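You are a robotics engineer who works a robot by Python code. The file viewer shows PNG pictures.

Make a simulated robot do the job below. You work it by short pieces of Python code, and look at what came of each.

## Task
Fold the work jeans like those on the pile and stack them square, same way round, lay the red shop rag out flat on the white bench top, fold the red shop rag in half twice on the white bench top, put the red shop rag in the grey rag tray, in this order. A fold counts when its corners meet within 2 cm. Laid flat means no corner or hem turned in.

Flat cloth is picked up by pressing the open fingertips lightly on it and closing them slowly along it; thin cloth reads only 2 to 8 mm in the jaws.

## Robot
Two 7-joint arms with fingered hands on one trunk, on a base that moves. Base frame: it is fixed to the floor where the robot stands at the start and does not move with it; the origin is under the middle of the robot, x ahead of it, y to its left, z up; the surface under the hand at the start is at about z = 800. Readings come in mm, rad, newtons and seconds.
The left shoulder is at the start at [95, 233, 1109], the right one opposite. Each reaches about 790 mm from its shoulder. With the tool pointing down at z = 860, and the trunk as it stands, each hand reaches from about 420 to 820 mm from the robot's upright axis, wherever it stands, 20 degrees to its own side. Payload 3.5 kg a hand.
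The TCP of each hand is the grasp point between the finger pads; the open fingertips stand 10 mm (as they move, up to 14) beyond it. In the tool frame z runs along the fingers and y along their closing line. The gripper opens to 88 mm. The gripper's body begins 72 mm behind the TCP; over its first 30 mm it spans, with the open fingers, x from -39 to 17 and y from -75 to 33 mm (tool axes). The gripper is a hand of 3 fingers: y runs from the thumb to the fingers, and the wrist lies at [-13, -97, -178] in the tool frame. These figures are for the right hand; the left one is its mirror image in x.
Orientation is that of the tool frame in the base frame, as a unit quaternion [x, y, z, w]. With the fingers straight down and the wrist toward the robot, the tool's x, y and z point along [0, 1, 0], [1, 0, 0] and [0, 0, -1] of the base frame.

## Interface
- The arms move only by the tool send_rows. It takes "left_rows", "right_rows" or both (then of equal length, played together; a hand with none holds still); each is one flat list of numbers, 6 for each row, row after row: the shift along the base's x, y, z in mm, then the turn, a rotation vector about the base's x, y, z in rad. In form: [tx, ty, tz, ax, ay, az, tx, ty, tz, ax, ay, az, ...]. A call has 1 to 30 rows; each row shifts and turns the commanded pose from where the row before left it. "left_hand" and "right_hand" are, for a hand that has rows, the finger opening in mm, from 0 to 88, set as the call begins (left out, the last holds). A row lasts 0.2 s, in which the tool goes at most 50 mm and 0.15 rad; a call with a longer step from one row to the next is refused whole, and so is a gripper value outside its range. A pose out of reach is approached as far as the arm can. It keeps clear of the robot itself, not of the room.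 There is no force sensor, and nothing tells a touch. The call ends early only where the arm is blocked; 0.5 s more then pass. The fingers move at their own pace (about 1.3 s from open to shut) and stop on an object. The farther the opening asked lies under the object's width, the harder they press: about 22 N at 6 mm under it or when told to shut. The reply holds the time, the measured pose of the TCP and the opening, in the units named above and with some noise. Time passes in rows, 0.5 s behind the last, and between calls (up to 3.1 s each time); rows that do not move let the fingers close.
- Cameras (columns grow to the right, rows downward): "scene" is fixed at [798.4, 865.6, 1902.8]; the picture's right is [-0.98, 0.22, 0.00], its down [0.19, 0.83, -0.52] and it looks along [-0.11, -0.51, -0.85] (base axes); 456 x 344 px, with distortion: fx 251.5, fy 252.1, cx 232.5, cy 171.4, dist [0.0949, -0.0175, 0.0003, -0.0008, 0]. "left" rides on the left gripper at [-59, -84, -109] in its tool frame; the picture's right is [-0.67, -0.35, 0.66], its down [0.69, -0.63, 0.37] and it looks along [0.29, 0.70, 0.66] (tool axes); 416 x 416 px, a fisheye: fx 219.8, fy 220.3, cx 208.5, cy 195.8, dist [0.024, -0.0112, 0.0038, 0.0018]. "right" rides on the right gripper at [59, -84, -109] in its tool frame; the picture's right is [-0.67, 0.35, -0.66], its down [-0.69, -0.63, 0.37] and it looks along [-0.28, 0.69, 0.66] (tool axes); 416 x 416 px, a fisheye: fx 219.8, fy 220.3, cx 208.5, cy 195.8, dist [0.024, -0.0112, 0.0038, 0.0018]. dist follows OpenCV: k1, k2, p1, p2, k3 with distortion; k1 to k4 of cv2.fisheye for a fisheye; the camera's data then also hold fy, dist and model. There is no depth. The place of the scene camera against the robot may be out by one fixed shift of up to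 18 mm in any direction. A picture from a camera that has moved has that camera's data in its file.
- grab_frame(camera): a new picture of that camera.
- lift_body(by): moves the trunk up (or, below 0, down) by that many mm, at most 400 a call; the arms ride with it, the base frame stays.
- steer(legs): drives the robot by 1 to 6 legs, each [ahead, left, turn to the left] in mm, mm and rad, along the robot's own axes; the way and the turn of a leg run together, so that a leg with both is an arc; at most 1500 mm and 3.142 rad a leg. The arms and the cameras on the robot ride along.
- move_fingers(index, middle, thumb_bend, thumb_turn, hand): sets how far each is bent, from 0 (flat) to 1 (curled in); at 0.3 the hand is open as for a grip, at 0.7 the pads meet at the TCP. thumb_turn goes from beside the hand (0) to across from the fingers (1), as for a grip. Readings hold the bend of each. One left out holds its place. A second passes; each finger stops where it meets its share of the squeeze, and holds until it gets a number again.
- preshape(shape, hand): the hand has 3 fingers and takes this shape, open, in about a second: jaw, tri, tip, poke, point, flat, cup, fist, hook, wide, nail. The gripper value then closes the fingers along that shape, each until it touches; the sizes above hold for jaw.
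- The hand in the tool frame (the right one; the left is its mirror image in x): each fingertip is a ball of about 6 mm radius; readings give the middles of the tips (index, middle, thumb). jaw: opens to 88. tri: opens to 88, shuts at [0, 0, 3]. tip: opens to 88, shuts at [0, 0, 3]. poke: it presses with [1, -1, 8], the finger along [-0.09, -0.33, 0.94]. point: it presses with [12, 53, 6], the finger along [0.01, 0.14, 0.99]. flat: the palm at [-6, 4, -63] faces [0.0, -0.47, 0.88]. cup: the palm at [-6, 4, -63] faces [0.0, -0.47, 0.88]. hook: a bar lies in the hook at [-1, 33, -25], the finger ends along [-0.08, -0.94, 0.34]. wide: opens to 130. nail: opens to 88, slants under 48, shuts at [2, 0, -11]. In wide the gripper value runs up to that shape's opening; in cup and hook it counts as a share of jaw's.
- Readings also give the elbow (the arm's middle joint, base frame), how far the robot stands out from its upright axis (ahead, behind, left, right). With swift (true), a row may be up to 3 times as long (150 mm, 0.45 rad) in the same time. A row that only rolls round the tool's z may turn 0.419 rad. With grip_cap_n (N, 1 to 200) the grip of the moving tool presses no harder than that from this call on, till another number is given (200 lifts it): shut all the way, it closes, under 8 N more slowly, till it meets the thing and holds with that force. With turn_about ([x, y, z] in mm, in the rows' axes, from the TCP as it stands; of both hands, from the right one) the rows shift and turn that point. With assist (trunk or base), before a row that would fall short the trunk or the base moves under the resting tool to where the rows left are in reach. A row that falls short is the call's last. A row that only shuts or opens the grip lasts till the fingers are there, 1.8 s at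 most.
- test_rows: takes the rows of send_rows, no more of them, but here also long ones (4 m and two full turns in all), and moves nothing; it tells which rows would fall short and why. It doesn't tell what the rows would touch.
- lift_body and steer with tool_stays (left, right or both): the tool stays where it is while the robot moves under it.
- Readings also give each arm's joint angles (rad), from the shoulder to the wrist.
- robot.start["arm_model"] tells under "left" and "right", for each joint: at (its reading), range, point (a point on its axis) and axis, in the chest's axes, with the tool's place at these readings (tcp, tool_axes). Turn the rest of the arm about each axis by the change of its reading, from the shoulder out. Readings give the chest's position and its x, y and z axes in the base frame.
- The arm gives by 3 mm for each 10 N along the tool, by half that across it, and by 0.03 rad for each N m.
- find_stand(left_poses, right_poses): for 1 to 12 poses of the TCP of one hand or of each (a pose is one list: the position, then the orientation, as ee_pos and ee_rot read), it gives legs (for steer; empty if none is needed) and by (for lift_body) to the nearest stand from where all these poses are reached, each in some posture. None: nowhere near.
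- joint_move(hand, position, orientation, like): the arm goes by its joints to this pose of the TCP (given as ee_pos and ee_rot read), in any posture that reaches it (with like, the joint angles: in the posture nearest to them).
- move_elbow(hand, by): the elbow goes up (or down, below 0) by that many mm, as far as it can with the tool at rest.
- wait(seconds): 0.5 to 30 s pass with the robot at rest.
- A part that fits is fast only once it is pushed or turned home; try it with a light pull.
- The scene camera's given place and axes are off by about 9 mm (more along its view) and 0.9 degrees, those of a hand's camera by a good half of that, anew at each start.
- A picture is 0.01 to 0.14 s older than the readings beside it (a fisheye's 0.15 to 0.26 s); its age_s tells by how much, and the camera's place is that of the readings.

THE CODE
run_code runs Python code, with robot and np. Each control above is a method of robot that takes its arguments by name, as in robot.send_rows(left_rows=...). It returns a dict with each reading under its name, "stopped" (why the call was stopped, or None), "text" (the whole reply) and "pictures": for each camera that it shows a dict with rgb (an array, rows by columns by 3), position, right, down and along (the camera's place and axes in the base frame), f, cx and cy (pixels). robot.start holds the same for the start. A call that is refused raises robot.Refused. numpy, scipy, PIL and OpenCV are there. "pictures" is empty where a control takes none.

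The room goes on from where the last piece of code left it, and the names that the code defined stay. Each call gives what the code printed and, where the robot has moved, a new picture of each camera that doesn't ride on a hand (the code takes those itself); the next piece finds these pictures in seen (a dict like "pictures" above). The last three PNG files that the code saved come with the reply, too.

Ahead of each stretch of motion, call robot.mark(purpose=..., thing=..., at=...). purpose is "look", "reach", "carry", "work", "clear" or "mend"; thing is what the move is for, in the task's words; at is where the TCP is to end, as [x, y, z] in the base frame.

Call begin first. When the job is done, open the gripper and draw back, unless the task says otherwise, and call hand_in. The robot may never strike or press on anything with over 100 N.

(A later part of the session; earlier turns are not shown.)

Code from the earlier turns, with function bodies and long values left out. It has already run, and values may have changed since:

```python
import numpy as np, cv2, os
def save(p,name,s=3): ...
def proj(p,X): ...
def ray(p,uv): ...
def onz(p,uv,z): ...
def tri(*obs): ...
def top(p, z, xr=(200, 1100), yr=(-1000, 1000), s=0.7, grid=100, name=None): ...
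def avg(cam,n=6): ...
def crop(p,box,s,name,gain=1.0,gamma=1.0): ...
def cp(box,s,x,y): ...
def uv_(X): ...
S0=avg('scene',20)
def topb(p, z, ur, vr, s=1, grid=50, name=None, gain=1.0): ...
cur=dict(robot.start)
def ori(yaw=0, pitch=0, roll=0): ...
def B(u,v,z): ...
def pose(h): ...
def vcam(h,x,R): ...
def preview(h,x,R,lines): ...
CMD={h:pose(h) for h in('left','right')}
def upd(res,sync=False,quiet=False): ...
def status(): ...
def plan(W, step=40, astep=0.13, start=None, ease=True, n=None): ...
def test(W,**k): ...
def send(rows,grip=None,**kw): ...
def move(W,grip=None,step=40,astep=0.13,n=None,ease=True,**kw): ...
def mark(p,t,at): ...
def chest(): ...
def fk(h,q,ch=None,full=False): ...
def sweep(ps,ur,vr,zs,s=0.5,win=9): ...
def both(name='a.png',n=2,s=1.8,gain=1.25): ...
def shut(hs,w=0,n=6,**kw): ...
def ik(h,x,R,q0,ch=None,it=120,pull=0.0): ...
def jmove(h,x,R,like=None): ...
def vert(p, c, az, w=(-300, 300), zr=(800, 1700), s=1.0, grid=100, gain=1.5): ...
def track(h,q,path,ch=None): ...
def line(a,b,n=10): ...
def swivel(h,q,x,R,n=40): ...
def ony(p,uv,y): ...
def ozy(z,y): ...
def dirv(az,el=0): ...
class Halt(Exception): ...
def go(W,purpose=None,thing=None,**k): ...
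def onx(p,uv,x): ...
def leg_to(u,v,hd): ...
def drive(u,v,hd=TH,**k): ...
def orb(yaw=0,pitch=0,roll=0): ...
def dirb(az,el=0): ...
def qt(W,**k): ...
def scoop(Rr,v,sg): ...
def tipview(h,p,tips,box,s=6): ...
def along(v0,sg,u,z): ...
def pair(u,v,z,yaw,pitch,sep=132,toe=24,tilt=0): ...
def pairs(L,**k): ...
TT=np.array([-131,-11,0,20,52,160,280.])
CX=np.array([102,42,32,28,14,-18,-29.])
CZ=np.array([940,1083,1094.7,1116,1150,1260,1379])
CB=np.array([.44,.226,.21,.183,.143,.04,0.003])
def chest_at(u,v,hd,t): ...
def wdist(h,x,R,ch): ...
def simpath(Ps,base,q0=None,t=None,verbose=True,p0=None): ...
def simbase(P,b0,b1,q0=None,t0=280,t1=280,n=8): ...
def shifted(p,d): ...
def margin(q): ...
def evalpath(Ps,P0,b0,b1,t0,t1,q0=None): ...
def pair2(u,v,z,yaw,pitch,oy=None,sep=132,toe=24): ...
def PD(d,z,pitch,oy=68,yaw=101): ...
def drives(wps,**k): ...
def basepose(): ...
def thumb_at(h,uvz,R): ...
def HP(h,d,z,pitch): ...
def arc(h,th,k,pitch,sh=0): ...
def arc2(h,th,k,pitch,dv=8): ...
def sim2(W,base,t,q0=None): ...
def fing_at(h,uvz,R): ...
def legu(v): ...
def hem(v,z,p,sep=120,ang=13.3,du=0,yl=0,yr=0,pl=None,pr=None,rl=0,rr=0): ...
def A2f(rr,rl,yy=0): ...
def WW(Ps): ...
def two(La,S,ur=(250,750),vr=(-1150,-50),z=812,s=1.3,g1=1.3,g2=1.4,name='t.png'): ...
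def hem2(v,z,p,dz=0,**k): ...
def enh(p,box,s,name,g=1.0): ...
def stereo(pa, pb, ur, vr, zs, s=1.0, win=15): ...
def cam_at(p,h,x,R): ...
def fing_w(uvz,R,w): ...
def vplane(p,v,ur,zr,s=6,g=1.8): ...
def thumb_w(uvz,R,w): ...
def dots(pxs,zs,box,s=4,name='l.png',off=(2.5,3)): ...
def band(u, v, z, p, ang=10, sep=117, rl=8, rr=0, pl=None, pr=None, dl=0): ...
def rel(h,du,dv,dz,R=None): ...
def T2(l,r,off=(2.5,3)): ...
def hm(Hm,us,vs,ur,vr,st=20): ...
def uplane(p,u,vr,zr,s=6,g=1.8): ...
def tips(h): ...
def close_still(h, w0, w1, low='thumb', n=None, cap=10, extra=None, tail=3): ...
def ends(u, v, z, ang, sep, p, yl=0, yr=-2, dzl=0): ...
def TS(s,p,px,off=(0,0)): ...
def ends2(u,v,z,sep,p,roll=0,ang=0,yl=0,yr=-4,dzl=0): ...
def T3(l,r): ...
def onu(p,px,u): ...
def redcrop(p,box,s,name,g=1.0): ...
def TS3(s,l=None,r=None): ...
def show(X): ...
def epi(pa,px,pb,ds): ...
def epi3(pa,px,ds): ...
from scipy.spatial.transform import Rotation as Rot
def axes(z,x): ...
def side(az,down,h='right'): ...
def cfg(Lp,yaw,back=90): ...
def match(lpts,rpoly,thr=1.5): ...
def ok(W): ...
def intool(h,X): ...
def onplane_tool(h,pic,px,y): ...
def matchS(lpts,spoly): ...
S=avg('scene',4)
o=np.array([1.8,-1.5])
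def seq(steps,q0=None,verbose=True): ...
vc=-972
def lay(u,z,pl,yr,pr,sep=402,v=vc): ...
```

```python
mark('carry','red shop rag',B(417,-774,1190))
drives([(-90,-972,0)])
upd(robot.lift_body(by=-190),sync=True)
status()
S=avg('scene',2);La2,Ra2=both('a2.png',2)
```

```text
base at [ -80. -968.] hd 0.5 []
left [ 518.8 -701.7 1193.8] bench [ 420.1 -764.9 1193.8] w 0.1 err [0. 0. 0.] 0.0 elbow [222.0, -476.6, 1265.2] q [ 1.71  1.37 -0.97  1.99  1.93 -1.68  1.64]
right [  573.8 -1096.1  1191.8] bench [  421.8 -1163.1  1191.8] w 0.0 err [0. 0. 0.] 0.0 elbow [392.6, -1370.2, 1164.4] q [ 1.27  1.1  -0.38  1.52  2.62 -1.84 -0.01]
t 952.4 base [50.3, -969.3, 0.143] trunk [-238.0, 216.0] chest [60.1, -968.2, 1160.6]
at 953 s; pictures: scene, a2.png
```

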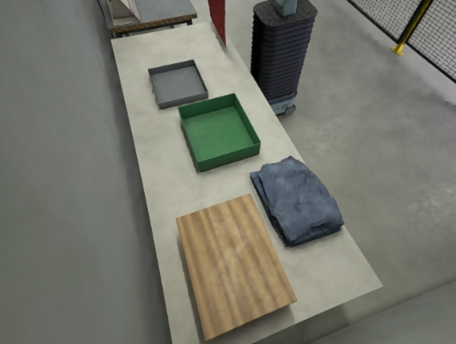

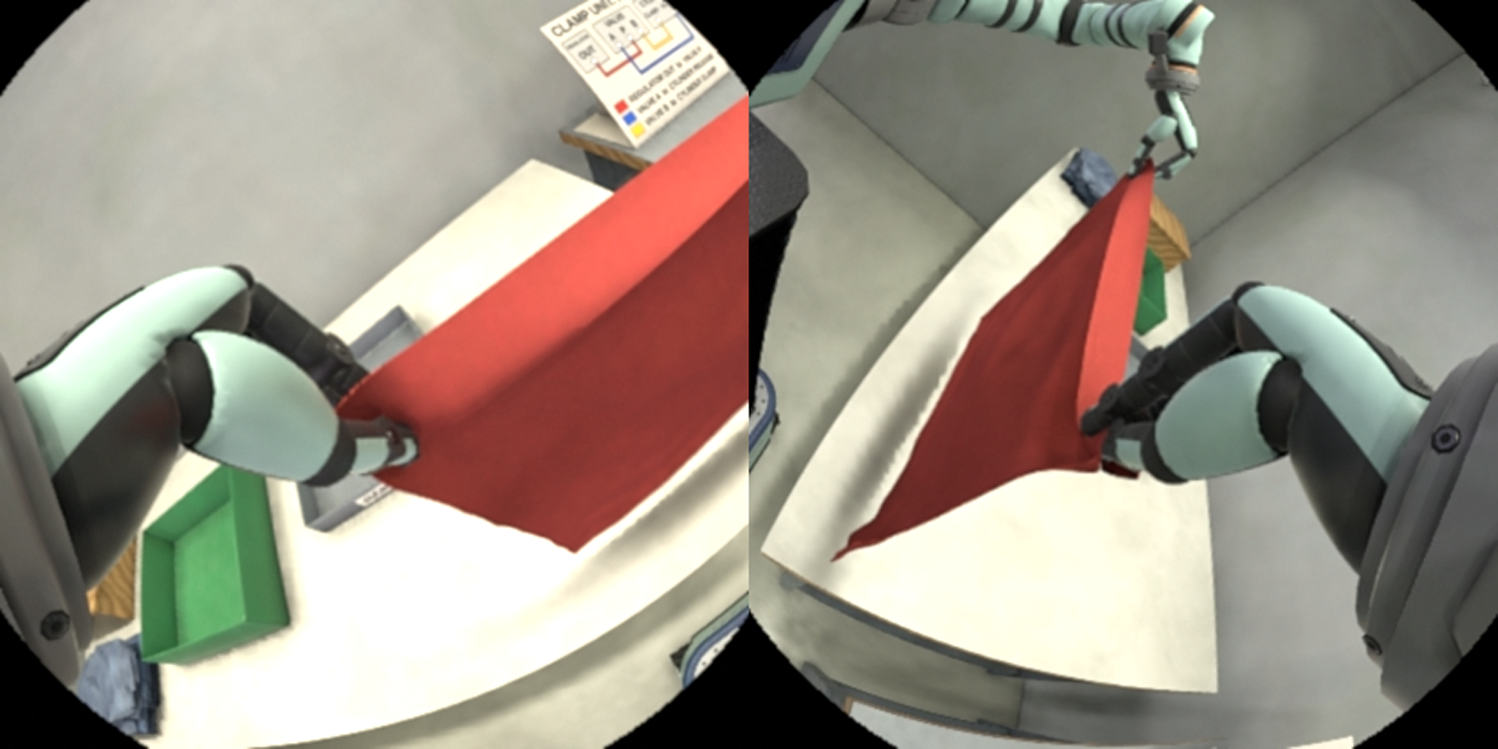

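```python
for h in ('left','right'): CMD[h]=pose(h)
S=avg('scene',3);La2,Ra2=both('a2.png',4)
for px in [(7,306.5),(260,384.3),(100,358),(180,378)]: print('R',px,np.round(uv_(onz(Ra2,px,800))))
print('FR corner',T3((296.7,88.3),(260,384.3)))
print(np.round(uv_(onz(La2,(296.7,88.3),800))))
topb(Ra2,800,(250,1150),(-1300,-600),s=1,name='r.png',gain=0.9)
topb(La2,800,(250,1150),(-1300,-300),s=1,name='l.png',gain=0.9)
print('BL',T3((320,307),(129,175.5)))
```

```text
R (7, 306.5) [  322. -1209.   800.]
R (260, 384.3) [ 1109. -1205.   800.]
R (100, 358) [  528. -1217.   800.]
R (180, 378) [  742. -1212.   800.]
FR corner (array([ 1109., -1205.,   799.]), [1.0, 1.0])
[ 1106. -1203.   800.]
BL (array([ 402., -772.,  868.]), [3.1, 3.1])
at 953 s; pictures: a2.png, r.png, l.png
```

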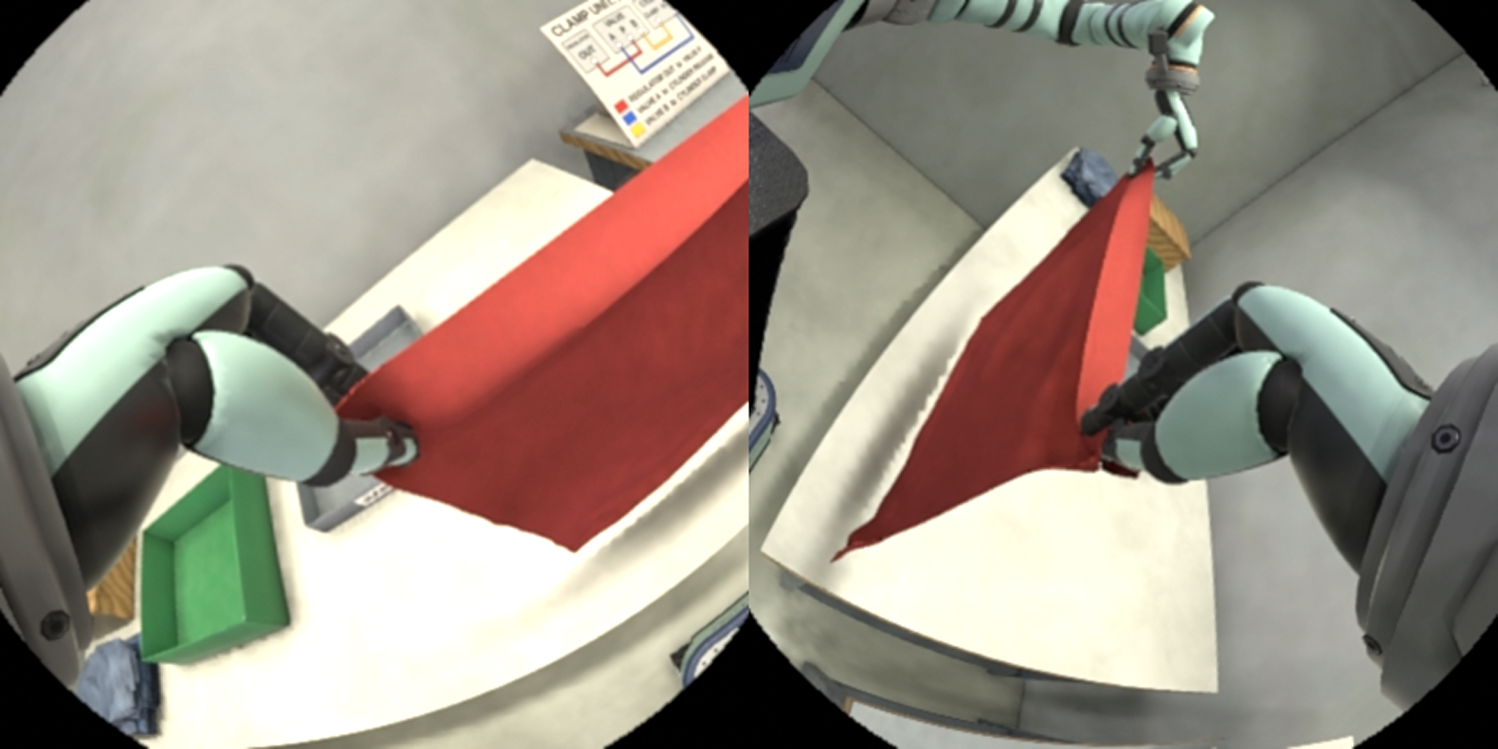

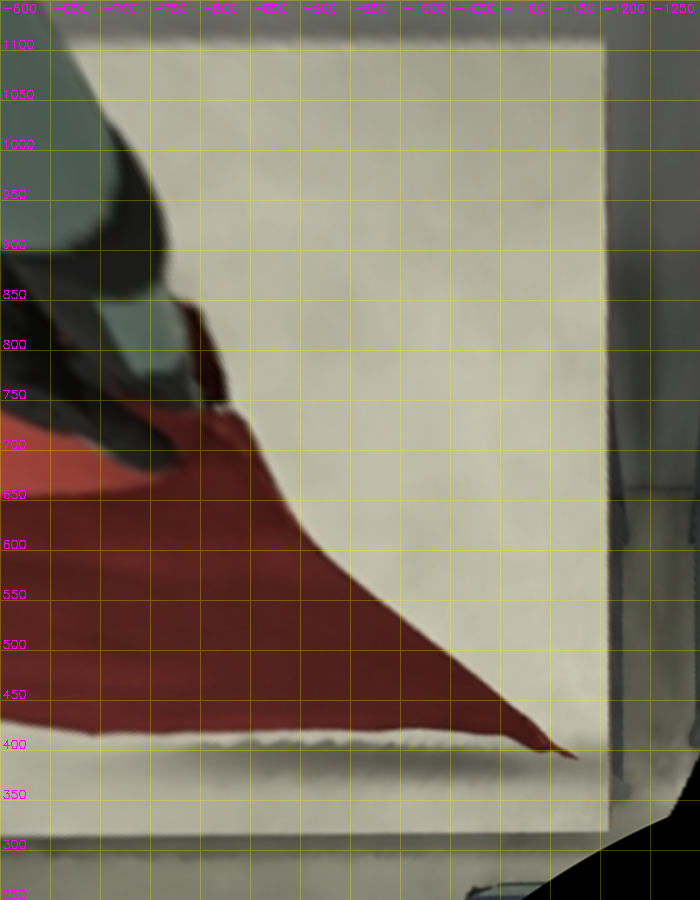

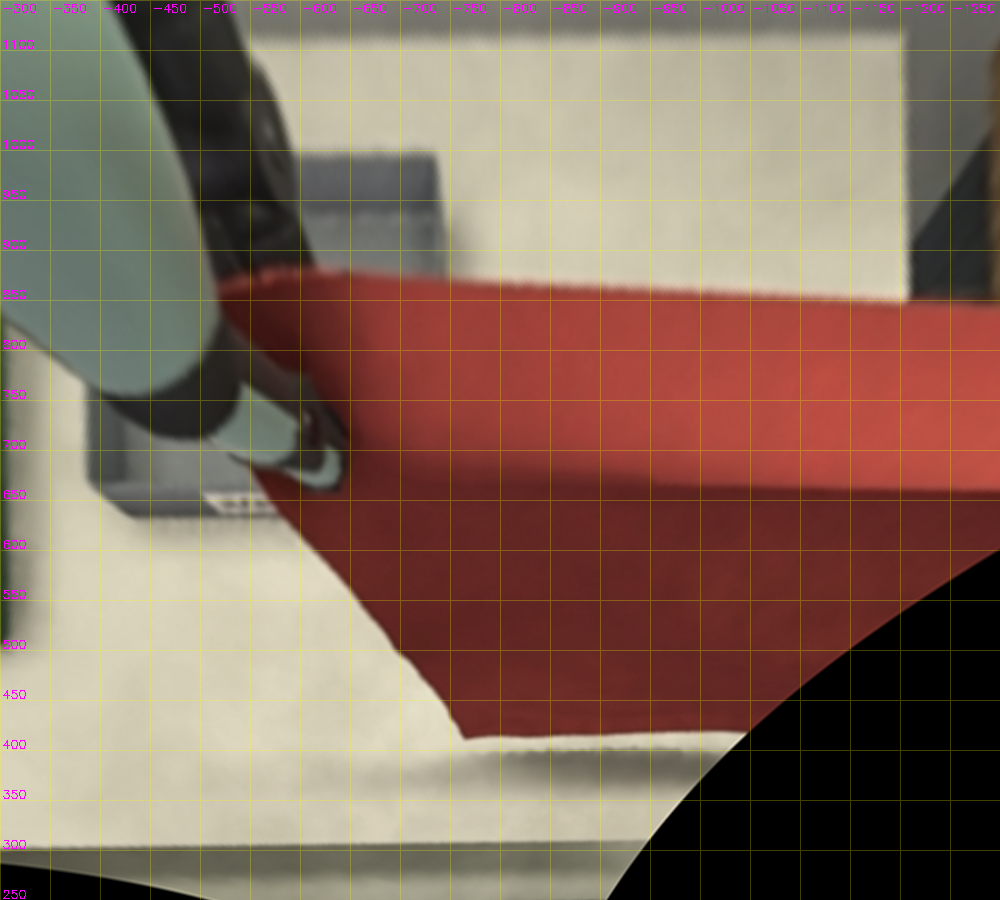

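```python
vc=-974
def lay(u,z,pl,yr,pr,sep=398,v=None,dzr=0):
    v=vc if v is None else v
    return {'left':(B(u,v+sep/2,z),orb(0,pl,-5)),'right':(B(u,v-sep/2,z+dzr),orb(yr,pr,0))}
Ps=[lay(335,1178,-20,80,15),lay(300,1130,-28,80,15),lay(305,1075,-28,80,15),lay(400,990,-15,75,15),lay(505,890,-8,68,18)]
W=WW(Ps); print(qt(W,n=24))
seq([((-80,-968,0.5),62,P) for P in Ps]);
```

```text
every row is in reach
(-80, -968, 0.5) 62 l [ 335. -775. 1178.] [ 1.87  1.36 -1.11  1.96  2.49 -1.97  1.73] e 0 0.0 wd 373 elb [ 159. -513. 1290.]
(-80, -968, 0.5) 62 r [  335. -1173.  1178.] [ 1.01  1.29 -0.19  1.9   2.66 -1.68  0.05] e 0 0.0 wd 380 elb [  148. -1462.  1153.]
(-80, -968, 0.5) 62 l [ 300. -775. 1130.] [ 1.79  1.4  -1.14  2.08  2.53 -1.92  1.74] e 0 0.0 wd 345 elb [ 154. -502. 1276.]
(-80, -968, 0.5) 62 r [  300. -1173.  1130.] [ 0.74  1.32 -0.04  2.09  2.58 -1.56  0.  ] e 0 0.0 wd 332 elb [  111. -1479.  1124.]
(-80, -968, 0.5) 62 l [ 305. -775. 1075.] [ 1.64  1.38 -1.15  2.14  2.34 -1.79  1.71] e 0 0.0 wd 330 elb [ 160. -497. 1250.]
(-80, -968, 0.5) 62 r [  305. -1173.  1075.] [ 0.6   1.23 -0.04  2.13  2.45 -1.53 -0.08] e 0 0.0 wd 325 elb [  100. -1476.  1086.]
(-80, -968, 0.5) 62 l [ 400. -775.  990.] [ 1.4   1.23 -1.14  2.    1.78 -1.55  1.58] e 0 0.0 wd 365 elb [ 189. -509. 1187.]
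(-80, -968, 0.5) 62 r [  400. -1173.   990.] [ 0.67  0.99 -0.23  1.81  2.19 -1.53 -0.25] e 0 0.0 wd 403 elb [  138. -1433.  1031.]
(-80, -968, 0.5) 62 l [ 505. -775.  890.] [ 1.23  0.95 -1.15  1.56  1.4  -1.27  1.33] e 0 0.0 wd 458 elb [ 223. -553. 1113.]
(-80, -968, 0.5) 62 r [  505. -1173.   890.] [ 0.77  0.69 -0.26  1.27  1.99 -1.44 -0.6 ] e 0 0.0 wd 508 elb [  181. -1362.   990.]
at 953 s; pictures: scene
```

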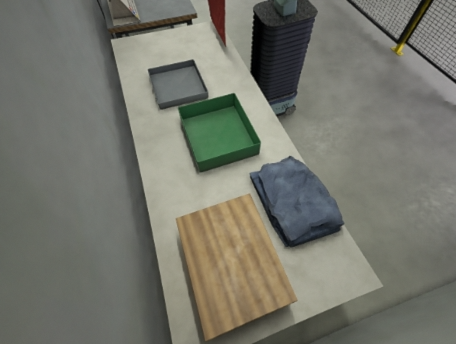

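```python
mark('work','red shop rag',B(505,-775,890))
go(WW([lay(335,1188,-20,80,15),lay(298,1168,-28,80,15)]),n=7)
go(WW([lay(300,1075,-28,80,15),lay(400,990,-15,75,15),lay(505,890,-8,68,18)]),n=16)
status()
S=avg('scene',2);La2,Ra2=both('a2.png',2)
```

```text
left [ 603.  -699.8  887.7] bench [ 503.8 -774.3  887.7] w 0.1 err [-1.3  0.5 -2.3] 0.006 elbow [291.5, -515.7, 1114.7] q [ 1.23  0.95 -1.15  1.57  1.4  -1.28  1.33]
right [  658.2 -1094.2   887.5] bench [  505.7 -1172.5   887.5] w 0.0 err [ 0.6  0.6 -2.5] 0.005 elbow [361.9, -1324.8, 995.5] q [ 0.76  0.7  -0.28  1.27  2.   -1.42 -0.61]
t 959.2 base [50.3, -969.3, 0.143] trunk [-238.0, 216.0] chest [59.5, -969.1, 1162.3]
at 960 s; pictures: scene, a2.png
```

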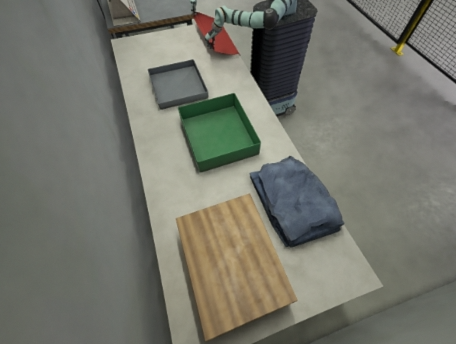

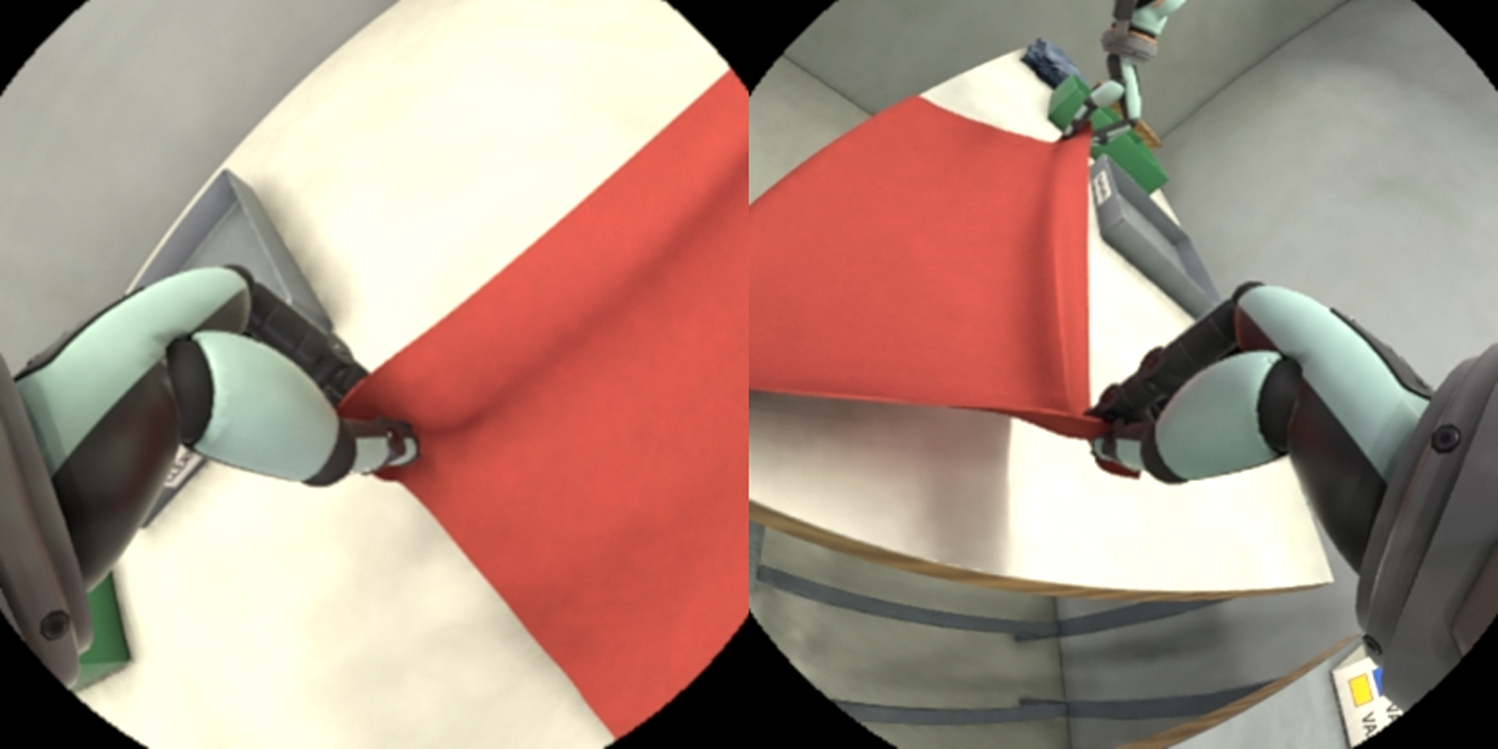

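```python
print('left side at edge',np.round(uv_(onz(Ra2,(94,53.5),801))),'tray corner',np.round(uv_(onz(Ra2,(196.7,132.5),800))))
mark('work','red shop rag',B(596,-775,888))
drives([(10,-970,0)])
status()
S=avg('scene',2);La2,Ra2=both('a2.png',2)
topb(Ra2,801,(250,850),(-1300,-600),s=1.4,name='r.png',gain=0.9)
```

```text
left side at edge [ 321. -749.  801.] tray corner [ 646. -739.  800.]
base at [   6. -966.] hd -0.1 []
left [ 697.3 -695.4  889.1] bench [ 597.8 -782.6  889.1] w 0.1 err [0. 0. 0.] 0.0 elbow [387.1, -510.2, 1113.2] q [ 1.23  0.95 -1.15  1.57  1.39 -1.28  1.33]
right [  747.6 -1090.1   888.4] bench [  594.8 -1180.4   888.4] w 0.0 err [0. 0. 0.] 0.0 elbow [447.1, -1322.3, 992.2] q [ 0.76  0.7  -0.28  1.28  1.99 -1.42 -0.6 ]
t 962.2 base [135.9, -956.8, 0.132] trunk [-238.0, 216.0] chest [151.9, -959.5, 1161.4]
at 962 s; pictures: scene, a2.png, r.png
```

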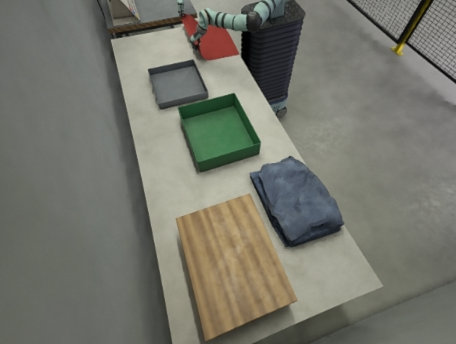

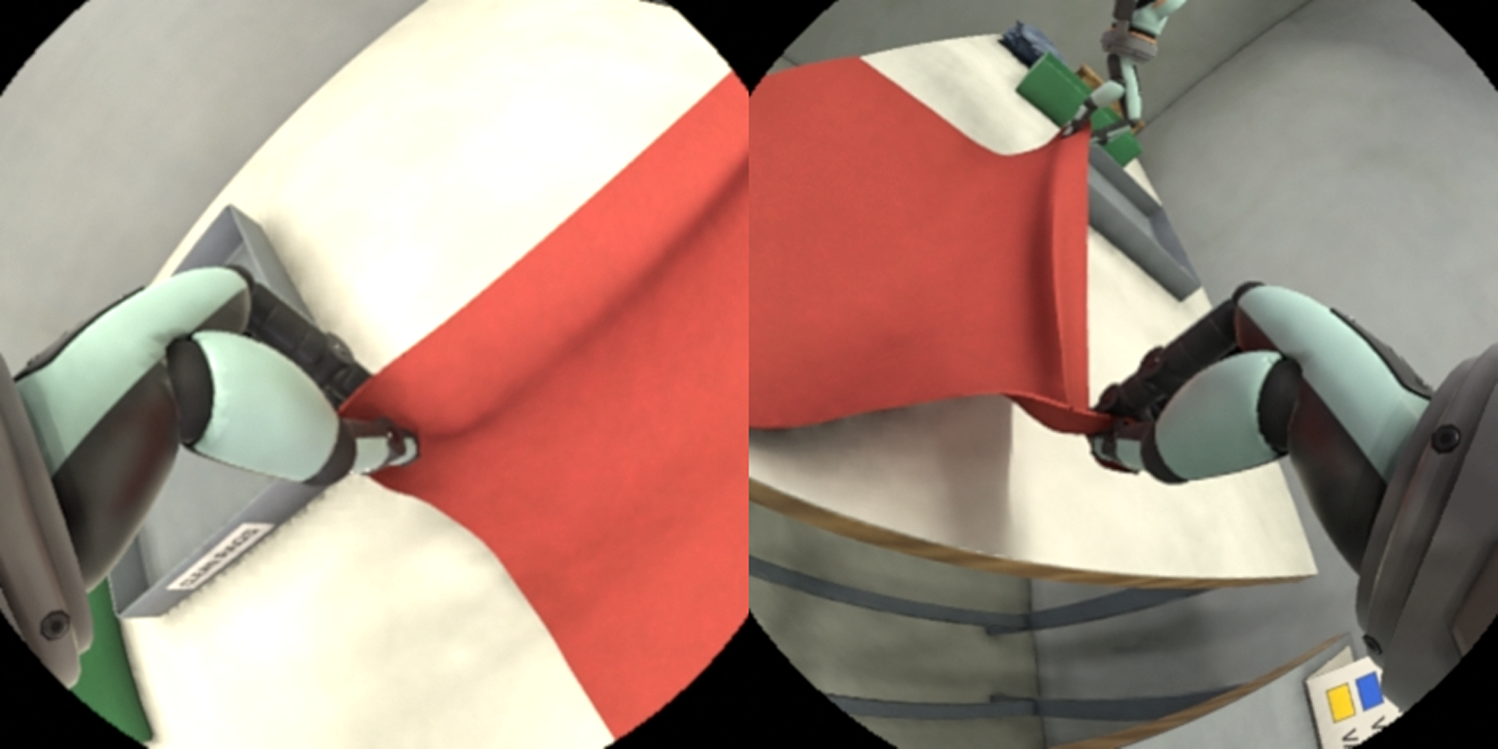

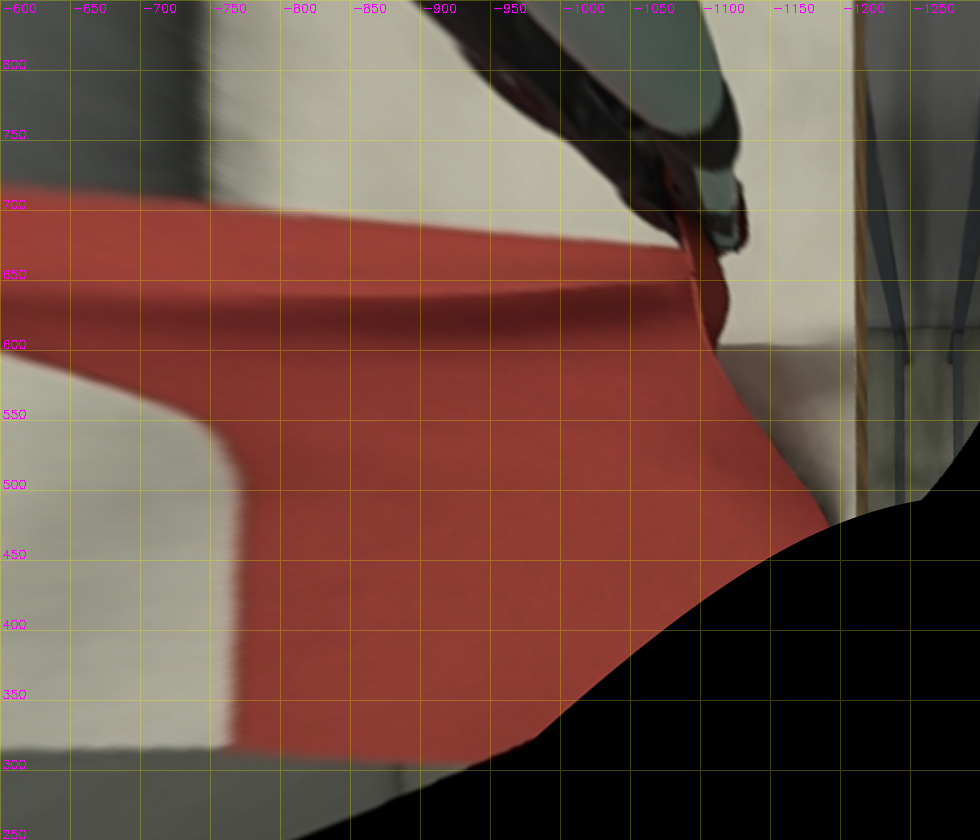

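```python
for h in ('left','right'): CMD[h]=pose(h)
vc=-975
for uf,yr,pr in [(668,60,18),(665,55,20),(662,50,20),(660,45,22)]:
    Ps=[lay(635,850,-5,(68+yr)/2,pr),lay(uf,823,-5,yr,pr)]
    print(uf,yr,qt(WW(Ps),n=10))
    seq([((6,-966,-0.1),62,P) for P in Ps[-1:]])
```

```text
668 60 every row is in reach
(6, -966, -0.1) 62 l [ 668. -776.  823.] [ 1.21  0.69 -1.15  1.04  1.29 -1.01  1.01] e 0 0.0 wd 540 elb [ 338. -619. 1072.]
(6, -966, -0.1) 62 r [  668. -1174.   823.] [ 1.04  0.47 -0.25  0.56  1.9  -1.29 -1.01] e 0 0.0 wd 584 elb [  325. -1286.  1020.]
665 55 every row is in reach
(6, -966, -0.1) 62 l [ 665. -776.  823.] [ 1.21  0.7  -1.15  1.07  1.29 -1.02  1.03] e 0 0.0 wd 537 elb [ 337. -615. 1072.]
(6, -966, -0.1) 62 r [  665. -1174.   823.] [ 0.93  0.5  -0.24  0.76  1.84 -1.18 -0.9 ] e 0 0.0 wd 570 elb [  304. -1301.   996.]
662 50 every row is in reach
(6, -966, -0.1) 62 l [ 662. -776.  823.] [ 1.2   0.71 -1.15  1.09  1.28 -1.02  1.05] e 0 0.0 wd 534 elb [ 336. -612. 1072.]
(6, -966, -0.1) 62 r [  662. -1174.   823.] [ 0.85  0.51 -0.25  0.91  1.73 -1.08 -0.77] e 0 0.0 wd 556 elb [  288. -1311.   981.]
660 45 every row is in reach
(6, -966, -0.1) 62 l [ 660. -776.  823.] [ 1.2   0.72 -1.15  1.11  1.28 -1.03  1.06] e 0 0.0 wd 532 elb [ 335. -610. 1072.]
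(6, -966, -0.1) 62 r [  660. -1174.   823.] [ 0.78  0.52 -0.24  1.02  1.64 -0.98 -0.68] e 0 0.0 wd 544 elb [  272. -1317.   967.]
at 962 s; pictures: scene
```

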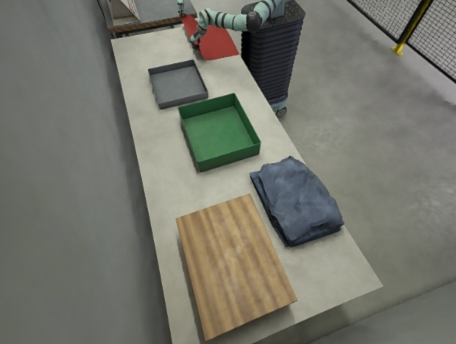

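```python
mark('work','red shop rag',B(665,-776,823))
go(WW([lay(635,850,-5,62,18),lay(665,823,-5,57,18)]),n=9)
status()
S=avg('scene',3);La2,Ra2=both('a2.png',2)
crop(S,(140,0,260,90),9,'s.png',gain=1.2)
```

```text
left [ 762.1 -680.8  821.9] bench [ 664.  -776.8  821.9] w 0.1 err [-0.9 -0.9 -1.1] 0.003 elbow [414.8, -560.6, 1073.0] q [ 1.19  0.72 -1.15  1.12  1.26 -1.03  1.06]
right [  815.4 -1075.    822.7] bench [  664.  -1174.6   822.7] w 0.0 err [-0.9 -0.7 -0.3] 0.004 elbow [477.3, -1255.5, 997.9] q [ 0.92  0.51 -0.26  0.79  1.83 -1.22 -0.86]
t 964.6 base [135.7, -956.8, 0.132] trunk [-238.0, 216.0] chest [151.7, -959.5, 1161.4]
at 965 s; pictures: scene, a2.png, s.png
```

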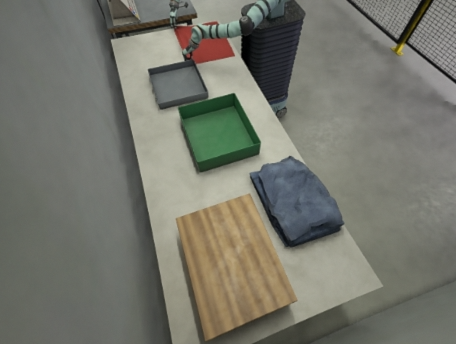

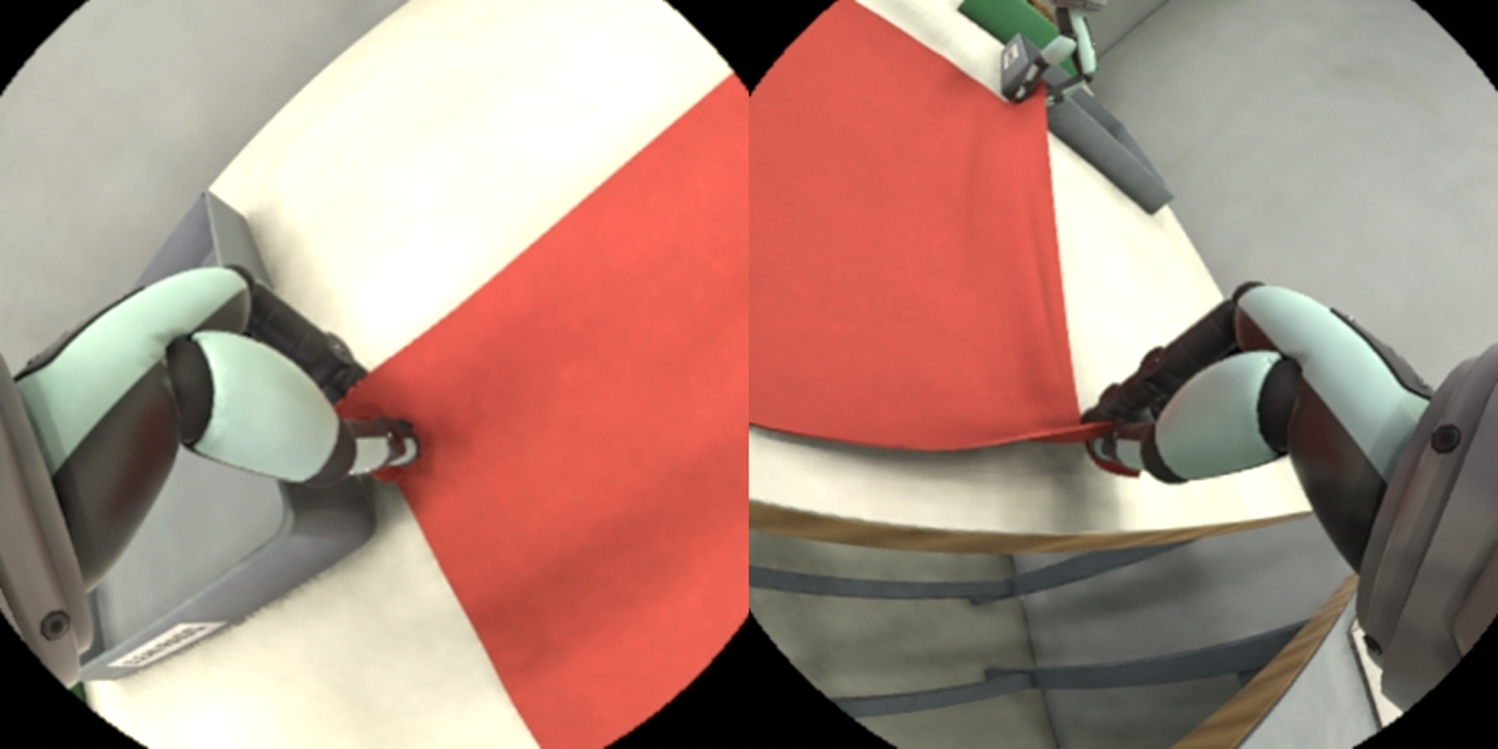

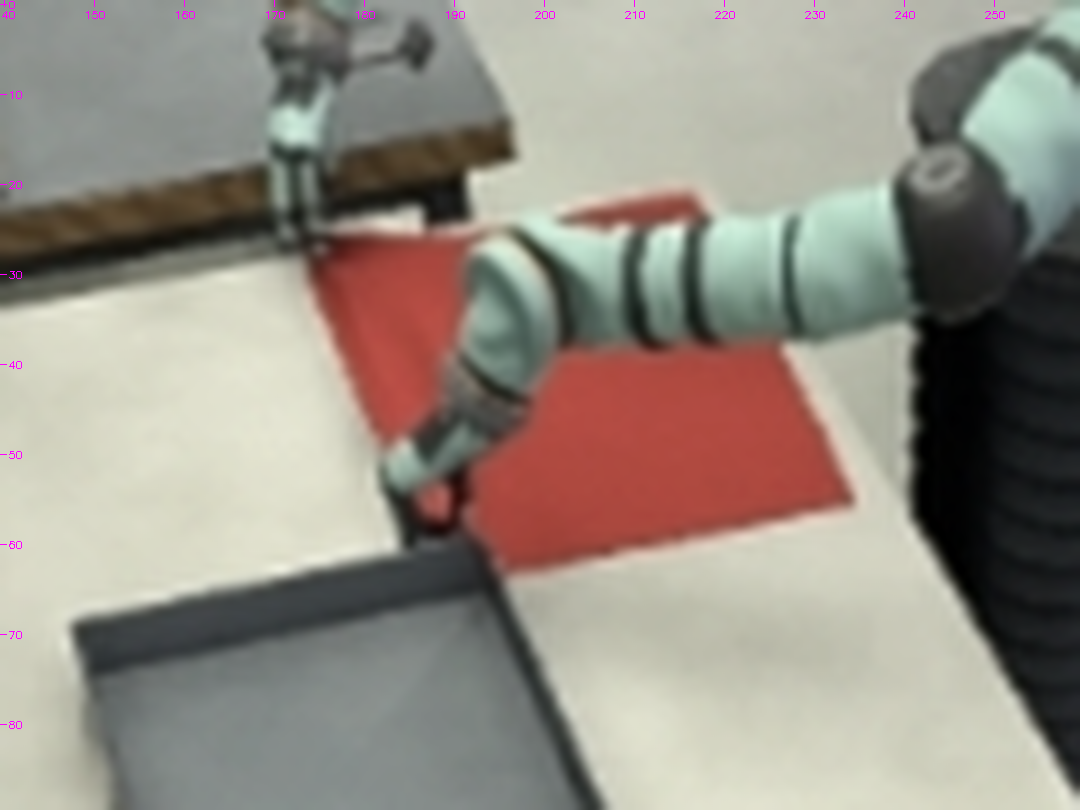

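```python
o=np.array([1.8,-1.5])
for nm,px in [('rag NL',(234.5,55.5)),('rag NR',(216.7,20.7)),('bench NR',(217.5,19)),('bench edge',(240,56)),('left side',(196,63.3))]:
    print(nm,np.round(uv_(onz(S,np.array(px)-o,801))))
for px in [(0,236),(30,243),(100,250),(60,0),(110,34)]: print('R',px,np.round(uv_(onz(Ra2,px,801))))
for px in [(0,280),(100,289),(200,294)]: print('R bench end',px,np.round(uv_(onz(Ra2,px,800))))
for px in [(300,415),(260,335),(235,290)]: print('L left side',px,np.round(uv_(onz(La2,px,801))))
print('tray',np.round(uv_(onz(La2,(208,295),800))),np.round(uv_(onz(La2,(190,310),800))))
```

```text
rag NL [ 351. -745.  801.]
rag NR [  335. -1178.   801.]
bench NR [  322. -1198.   801.]
bench edge [ 317. -727.  801.]
left side [ 624. -756.  801.]
R (0, 236) [  548. -1192.   801.]
R (30, 243) [  563. -1191.   801.]
R (100, 250) [  600. -1186.   801.]
R (60, 0) [ 437. -760.  801.]
R (110, 34) [ 564. -778.  801.]
R bench end (0, 280) [  551. -1210.   800.]
R bench end (100, 289) [  599. -1207.   800.]
R bench end (200, 294) [  672. -1208.   800.]
L left side (300, 415) [ 531. -760.  801.]
L left side (260, 335) [ 594. -764.  801.]
L left side (235, 290) [ 631. -764.  801.]
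tray [ 639. -742.  800.] [ 637. -720.  800.]
at 965 s; pictures: none, as the robot has not moved
```

```python
hr=np.array([np.cos(np.radians(57)),np.sin(np.radians(57)),0])
pl=np.array([665,-776,823.]); pr=np.array([665,-1174,823.])
W1={'left':[(B(*(pl+[11,0,0])),orb(0,-3,-5))],'right':[(B(*(pr-7*hr+[5,0,2])),orb(57,16,0))]}
W2={'left':[(B(*(pl+[14,-4,40])),orb(0,2,-3)),(B(640,-790,950),orb(0,0,0))],'right':[(B(*(pr-10*hr+[5,0,45])),orb(48,14,0)),(B(640,-1165,950),orb(0,0,0))]}
print(qt({h:W1[h]+W2[h] for h in W1}))
go(W1,'clear','red shop rag',grip={'left':46,'right':46},n=4,ease=False)
go(W2,'clear','red shop rag',n=11)
status()
S=avg('scene',3);La2,Ra2=both('a2.png',3)
crop(S,(140,0,260,90),9,'s.png',gain=1.2)
```

```text
every row is in reach
left [ 740.7 -696.9  947.4] bench [ 640.6 -789.9  947.4] w 45.5 err [ 0.6  0.2 -2.6] 0.006 elbow [407.8, -528.9, 1137.5] q [ 1.34  0.91 -1.13  1.52  1.32 -1.37  1.38]
right [  791.4 -1067.5   950.4] bench [  641.2 -1163.9   950.4] w 46.8 err [1.1 1.2 0.4] 0.004 elbow [494.4, -1283.8, 1045.7] q [ 1.04  0.68 -0.56  1.5   1.16 -1.71  1.2 ]
t 969.3 base [135.7, -956.8, 0.132] trunk [-238.0, 216.0] chest [151.6, -959.2, 1161.5]
at 969 s; pictures: scene, a2.png, s.png
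```

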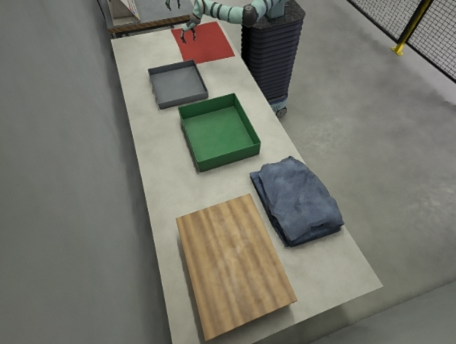

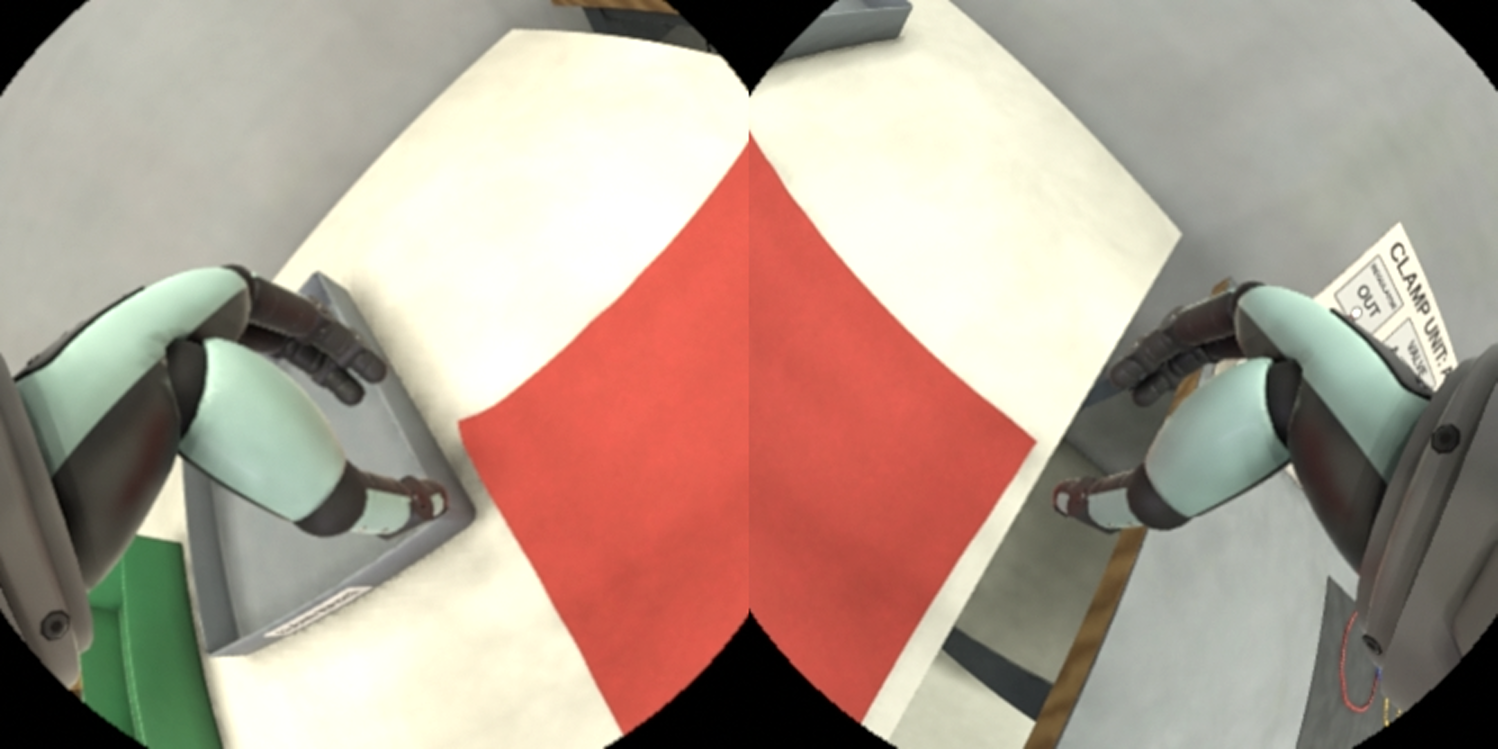

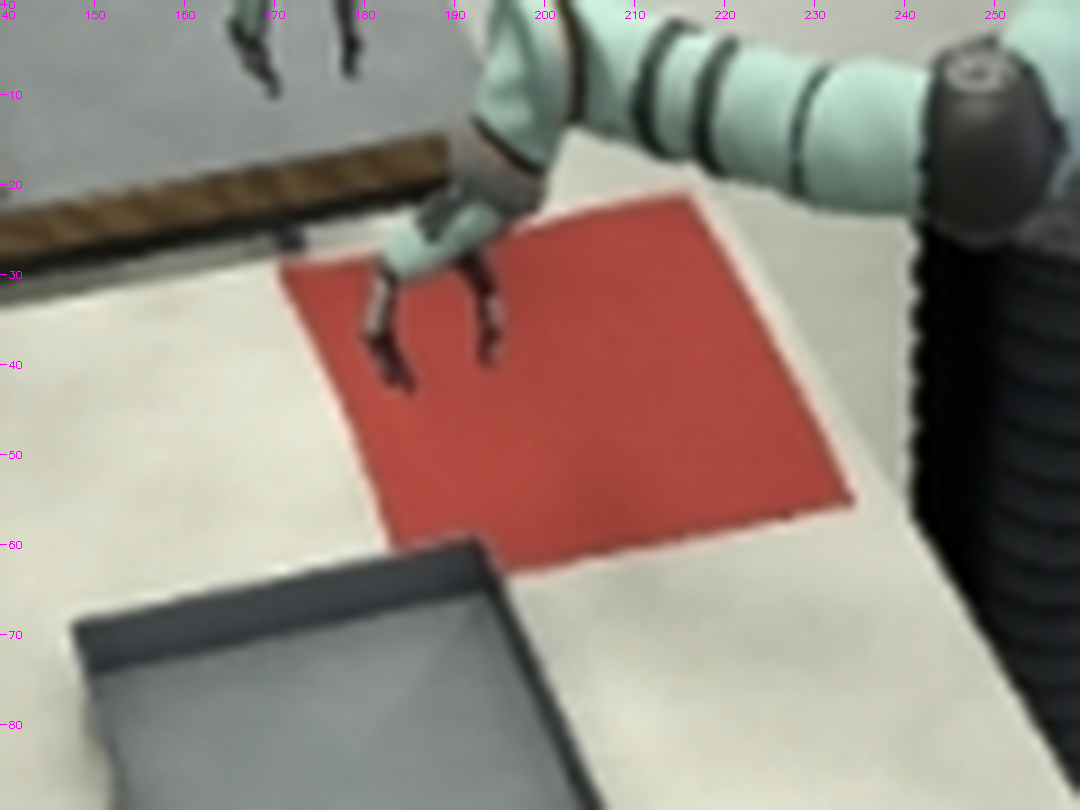

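```python
S=avg('scene',3);La2,Ra2=both('a2.png',3)
topb(La2,802,(480,780),(-1100,-700),s=2.5,name='l.png',gain=0.9)
topb(Ra2,802,(480,780),(-1280,-880),s=2.5,name='r.png',gain=0.9)
print(np.round(uv_(onz(La2,(254.5,234.7),802))),np.round(uv_(onz(Ra2,(160,245),802))))
```

```text
[ 705. -770.  802.] [  692. -1190.   802.]
at 969 s; pictures: a2.png, l.png, r.png
```

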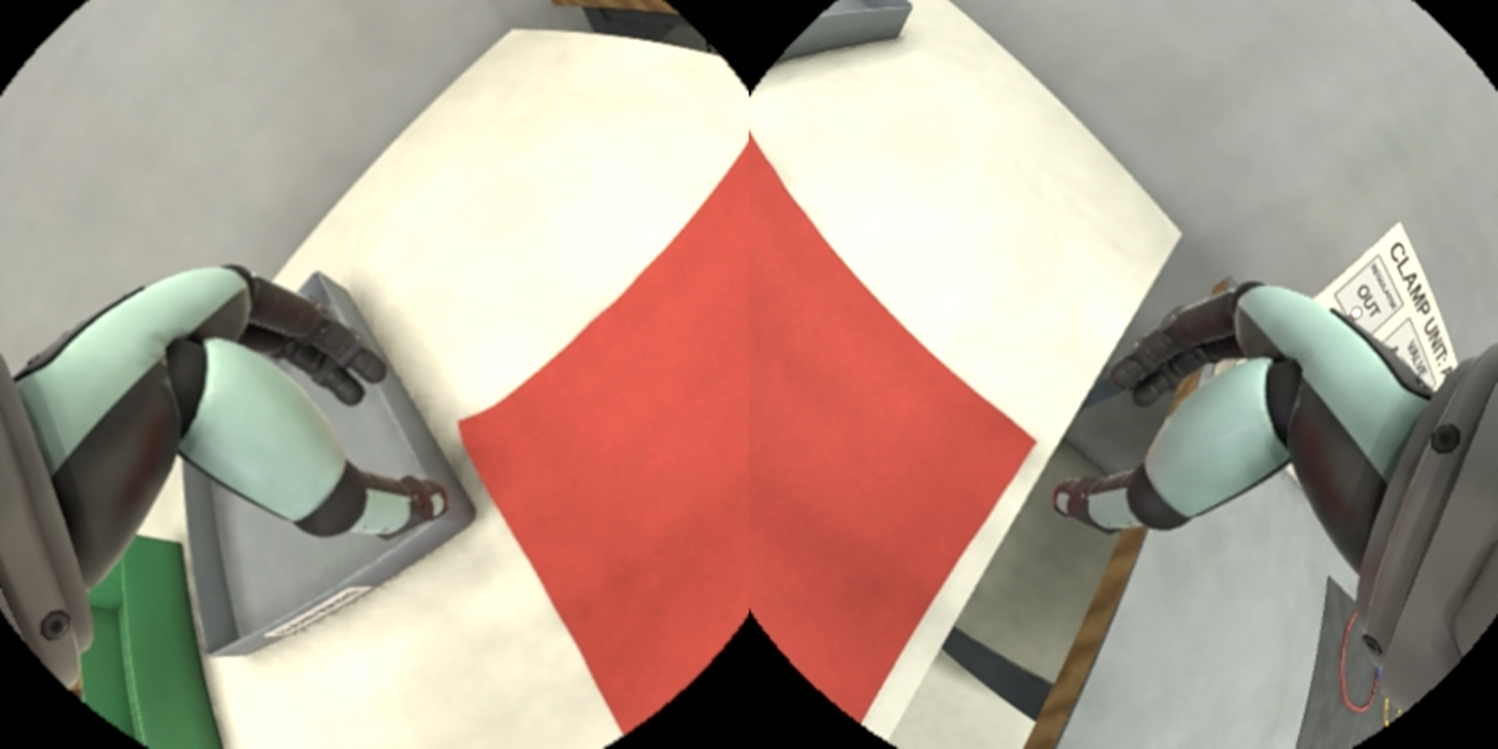

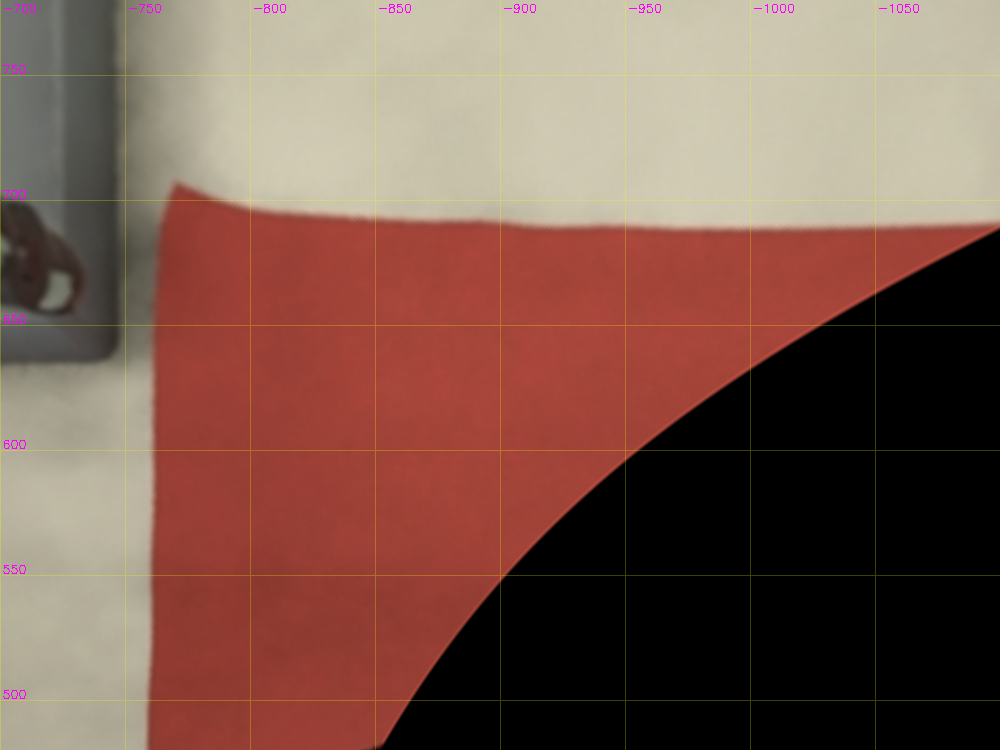

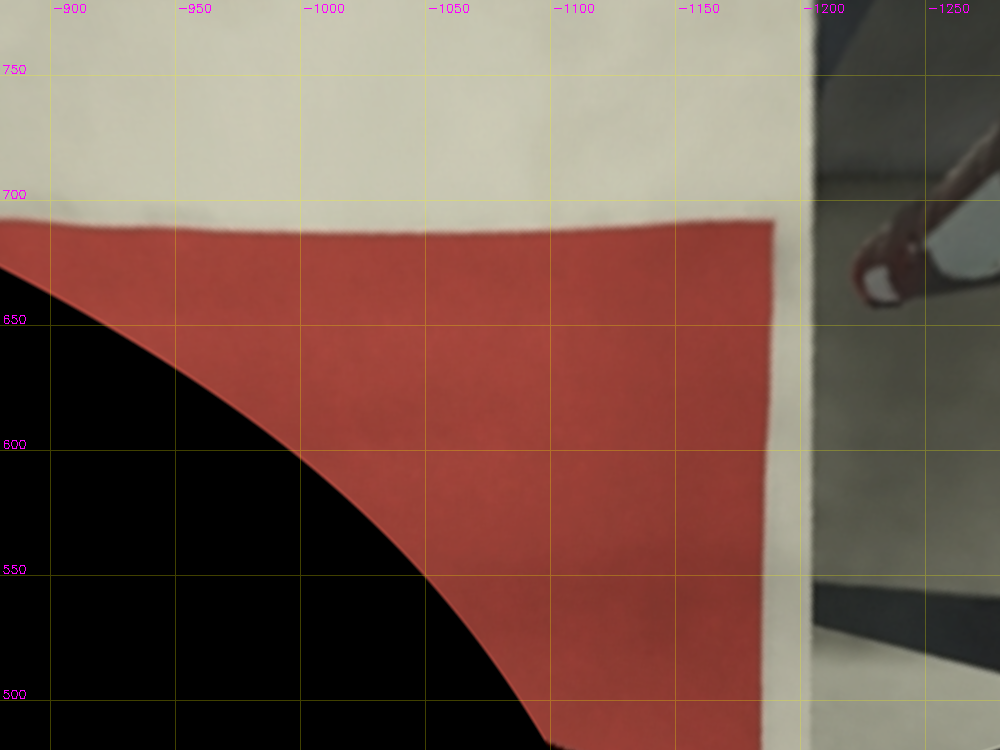

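```python
Lh=avg('left',10)
crop(Lh,(230,200,310,290),11,'l.png',gain=1.0)
redcrop(Lh,(230,200,310,290),11,'l2.png')
```

```text
at 969 s; pictures: l.png, l2.png
```

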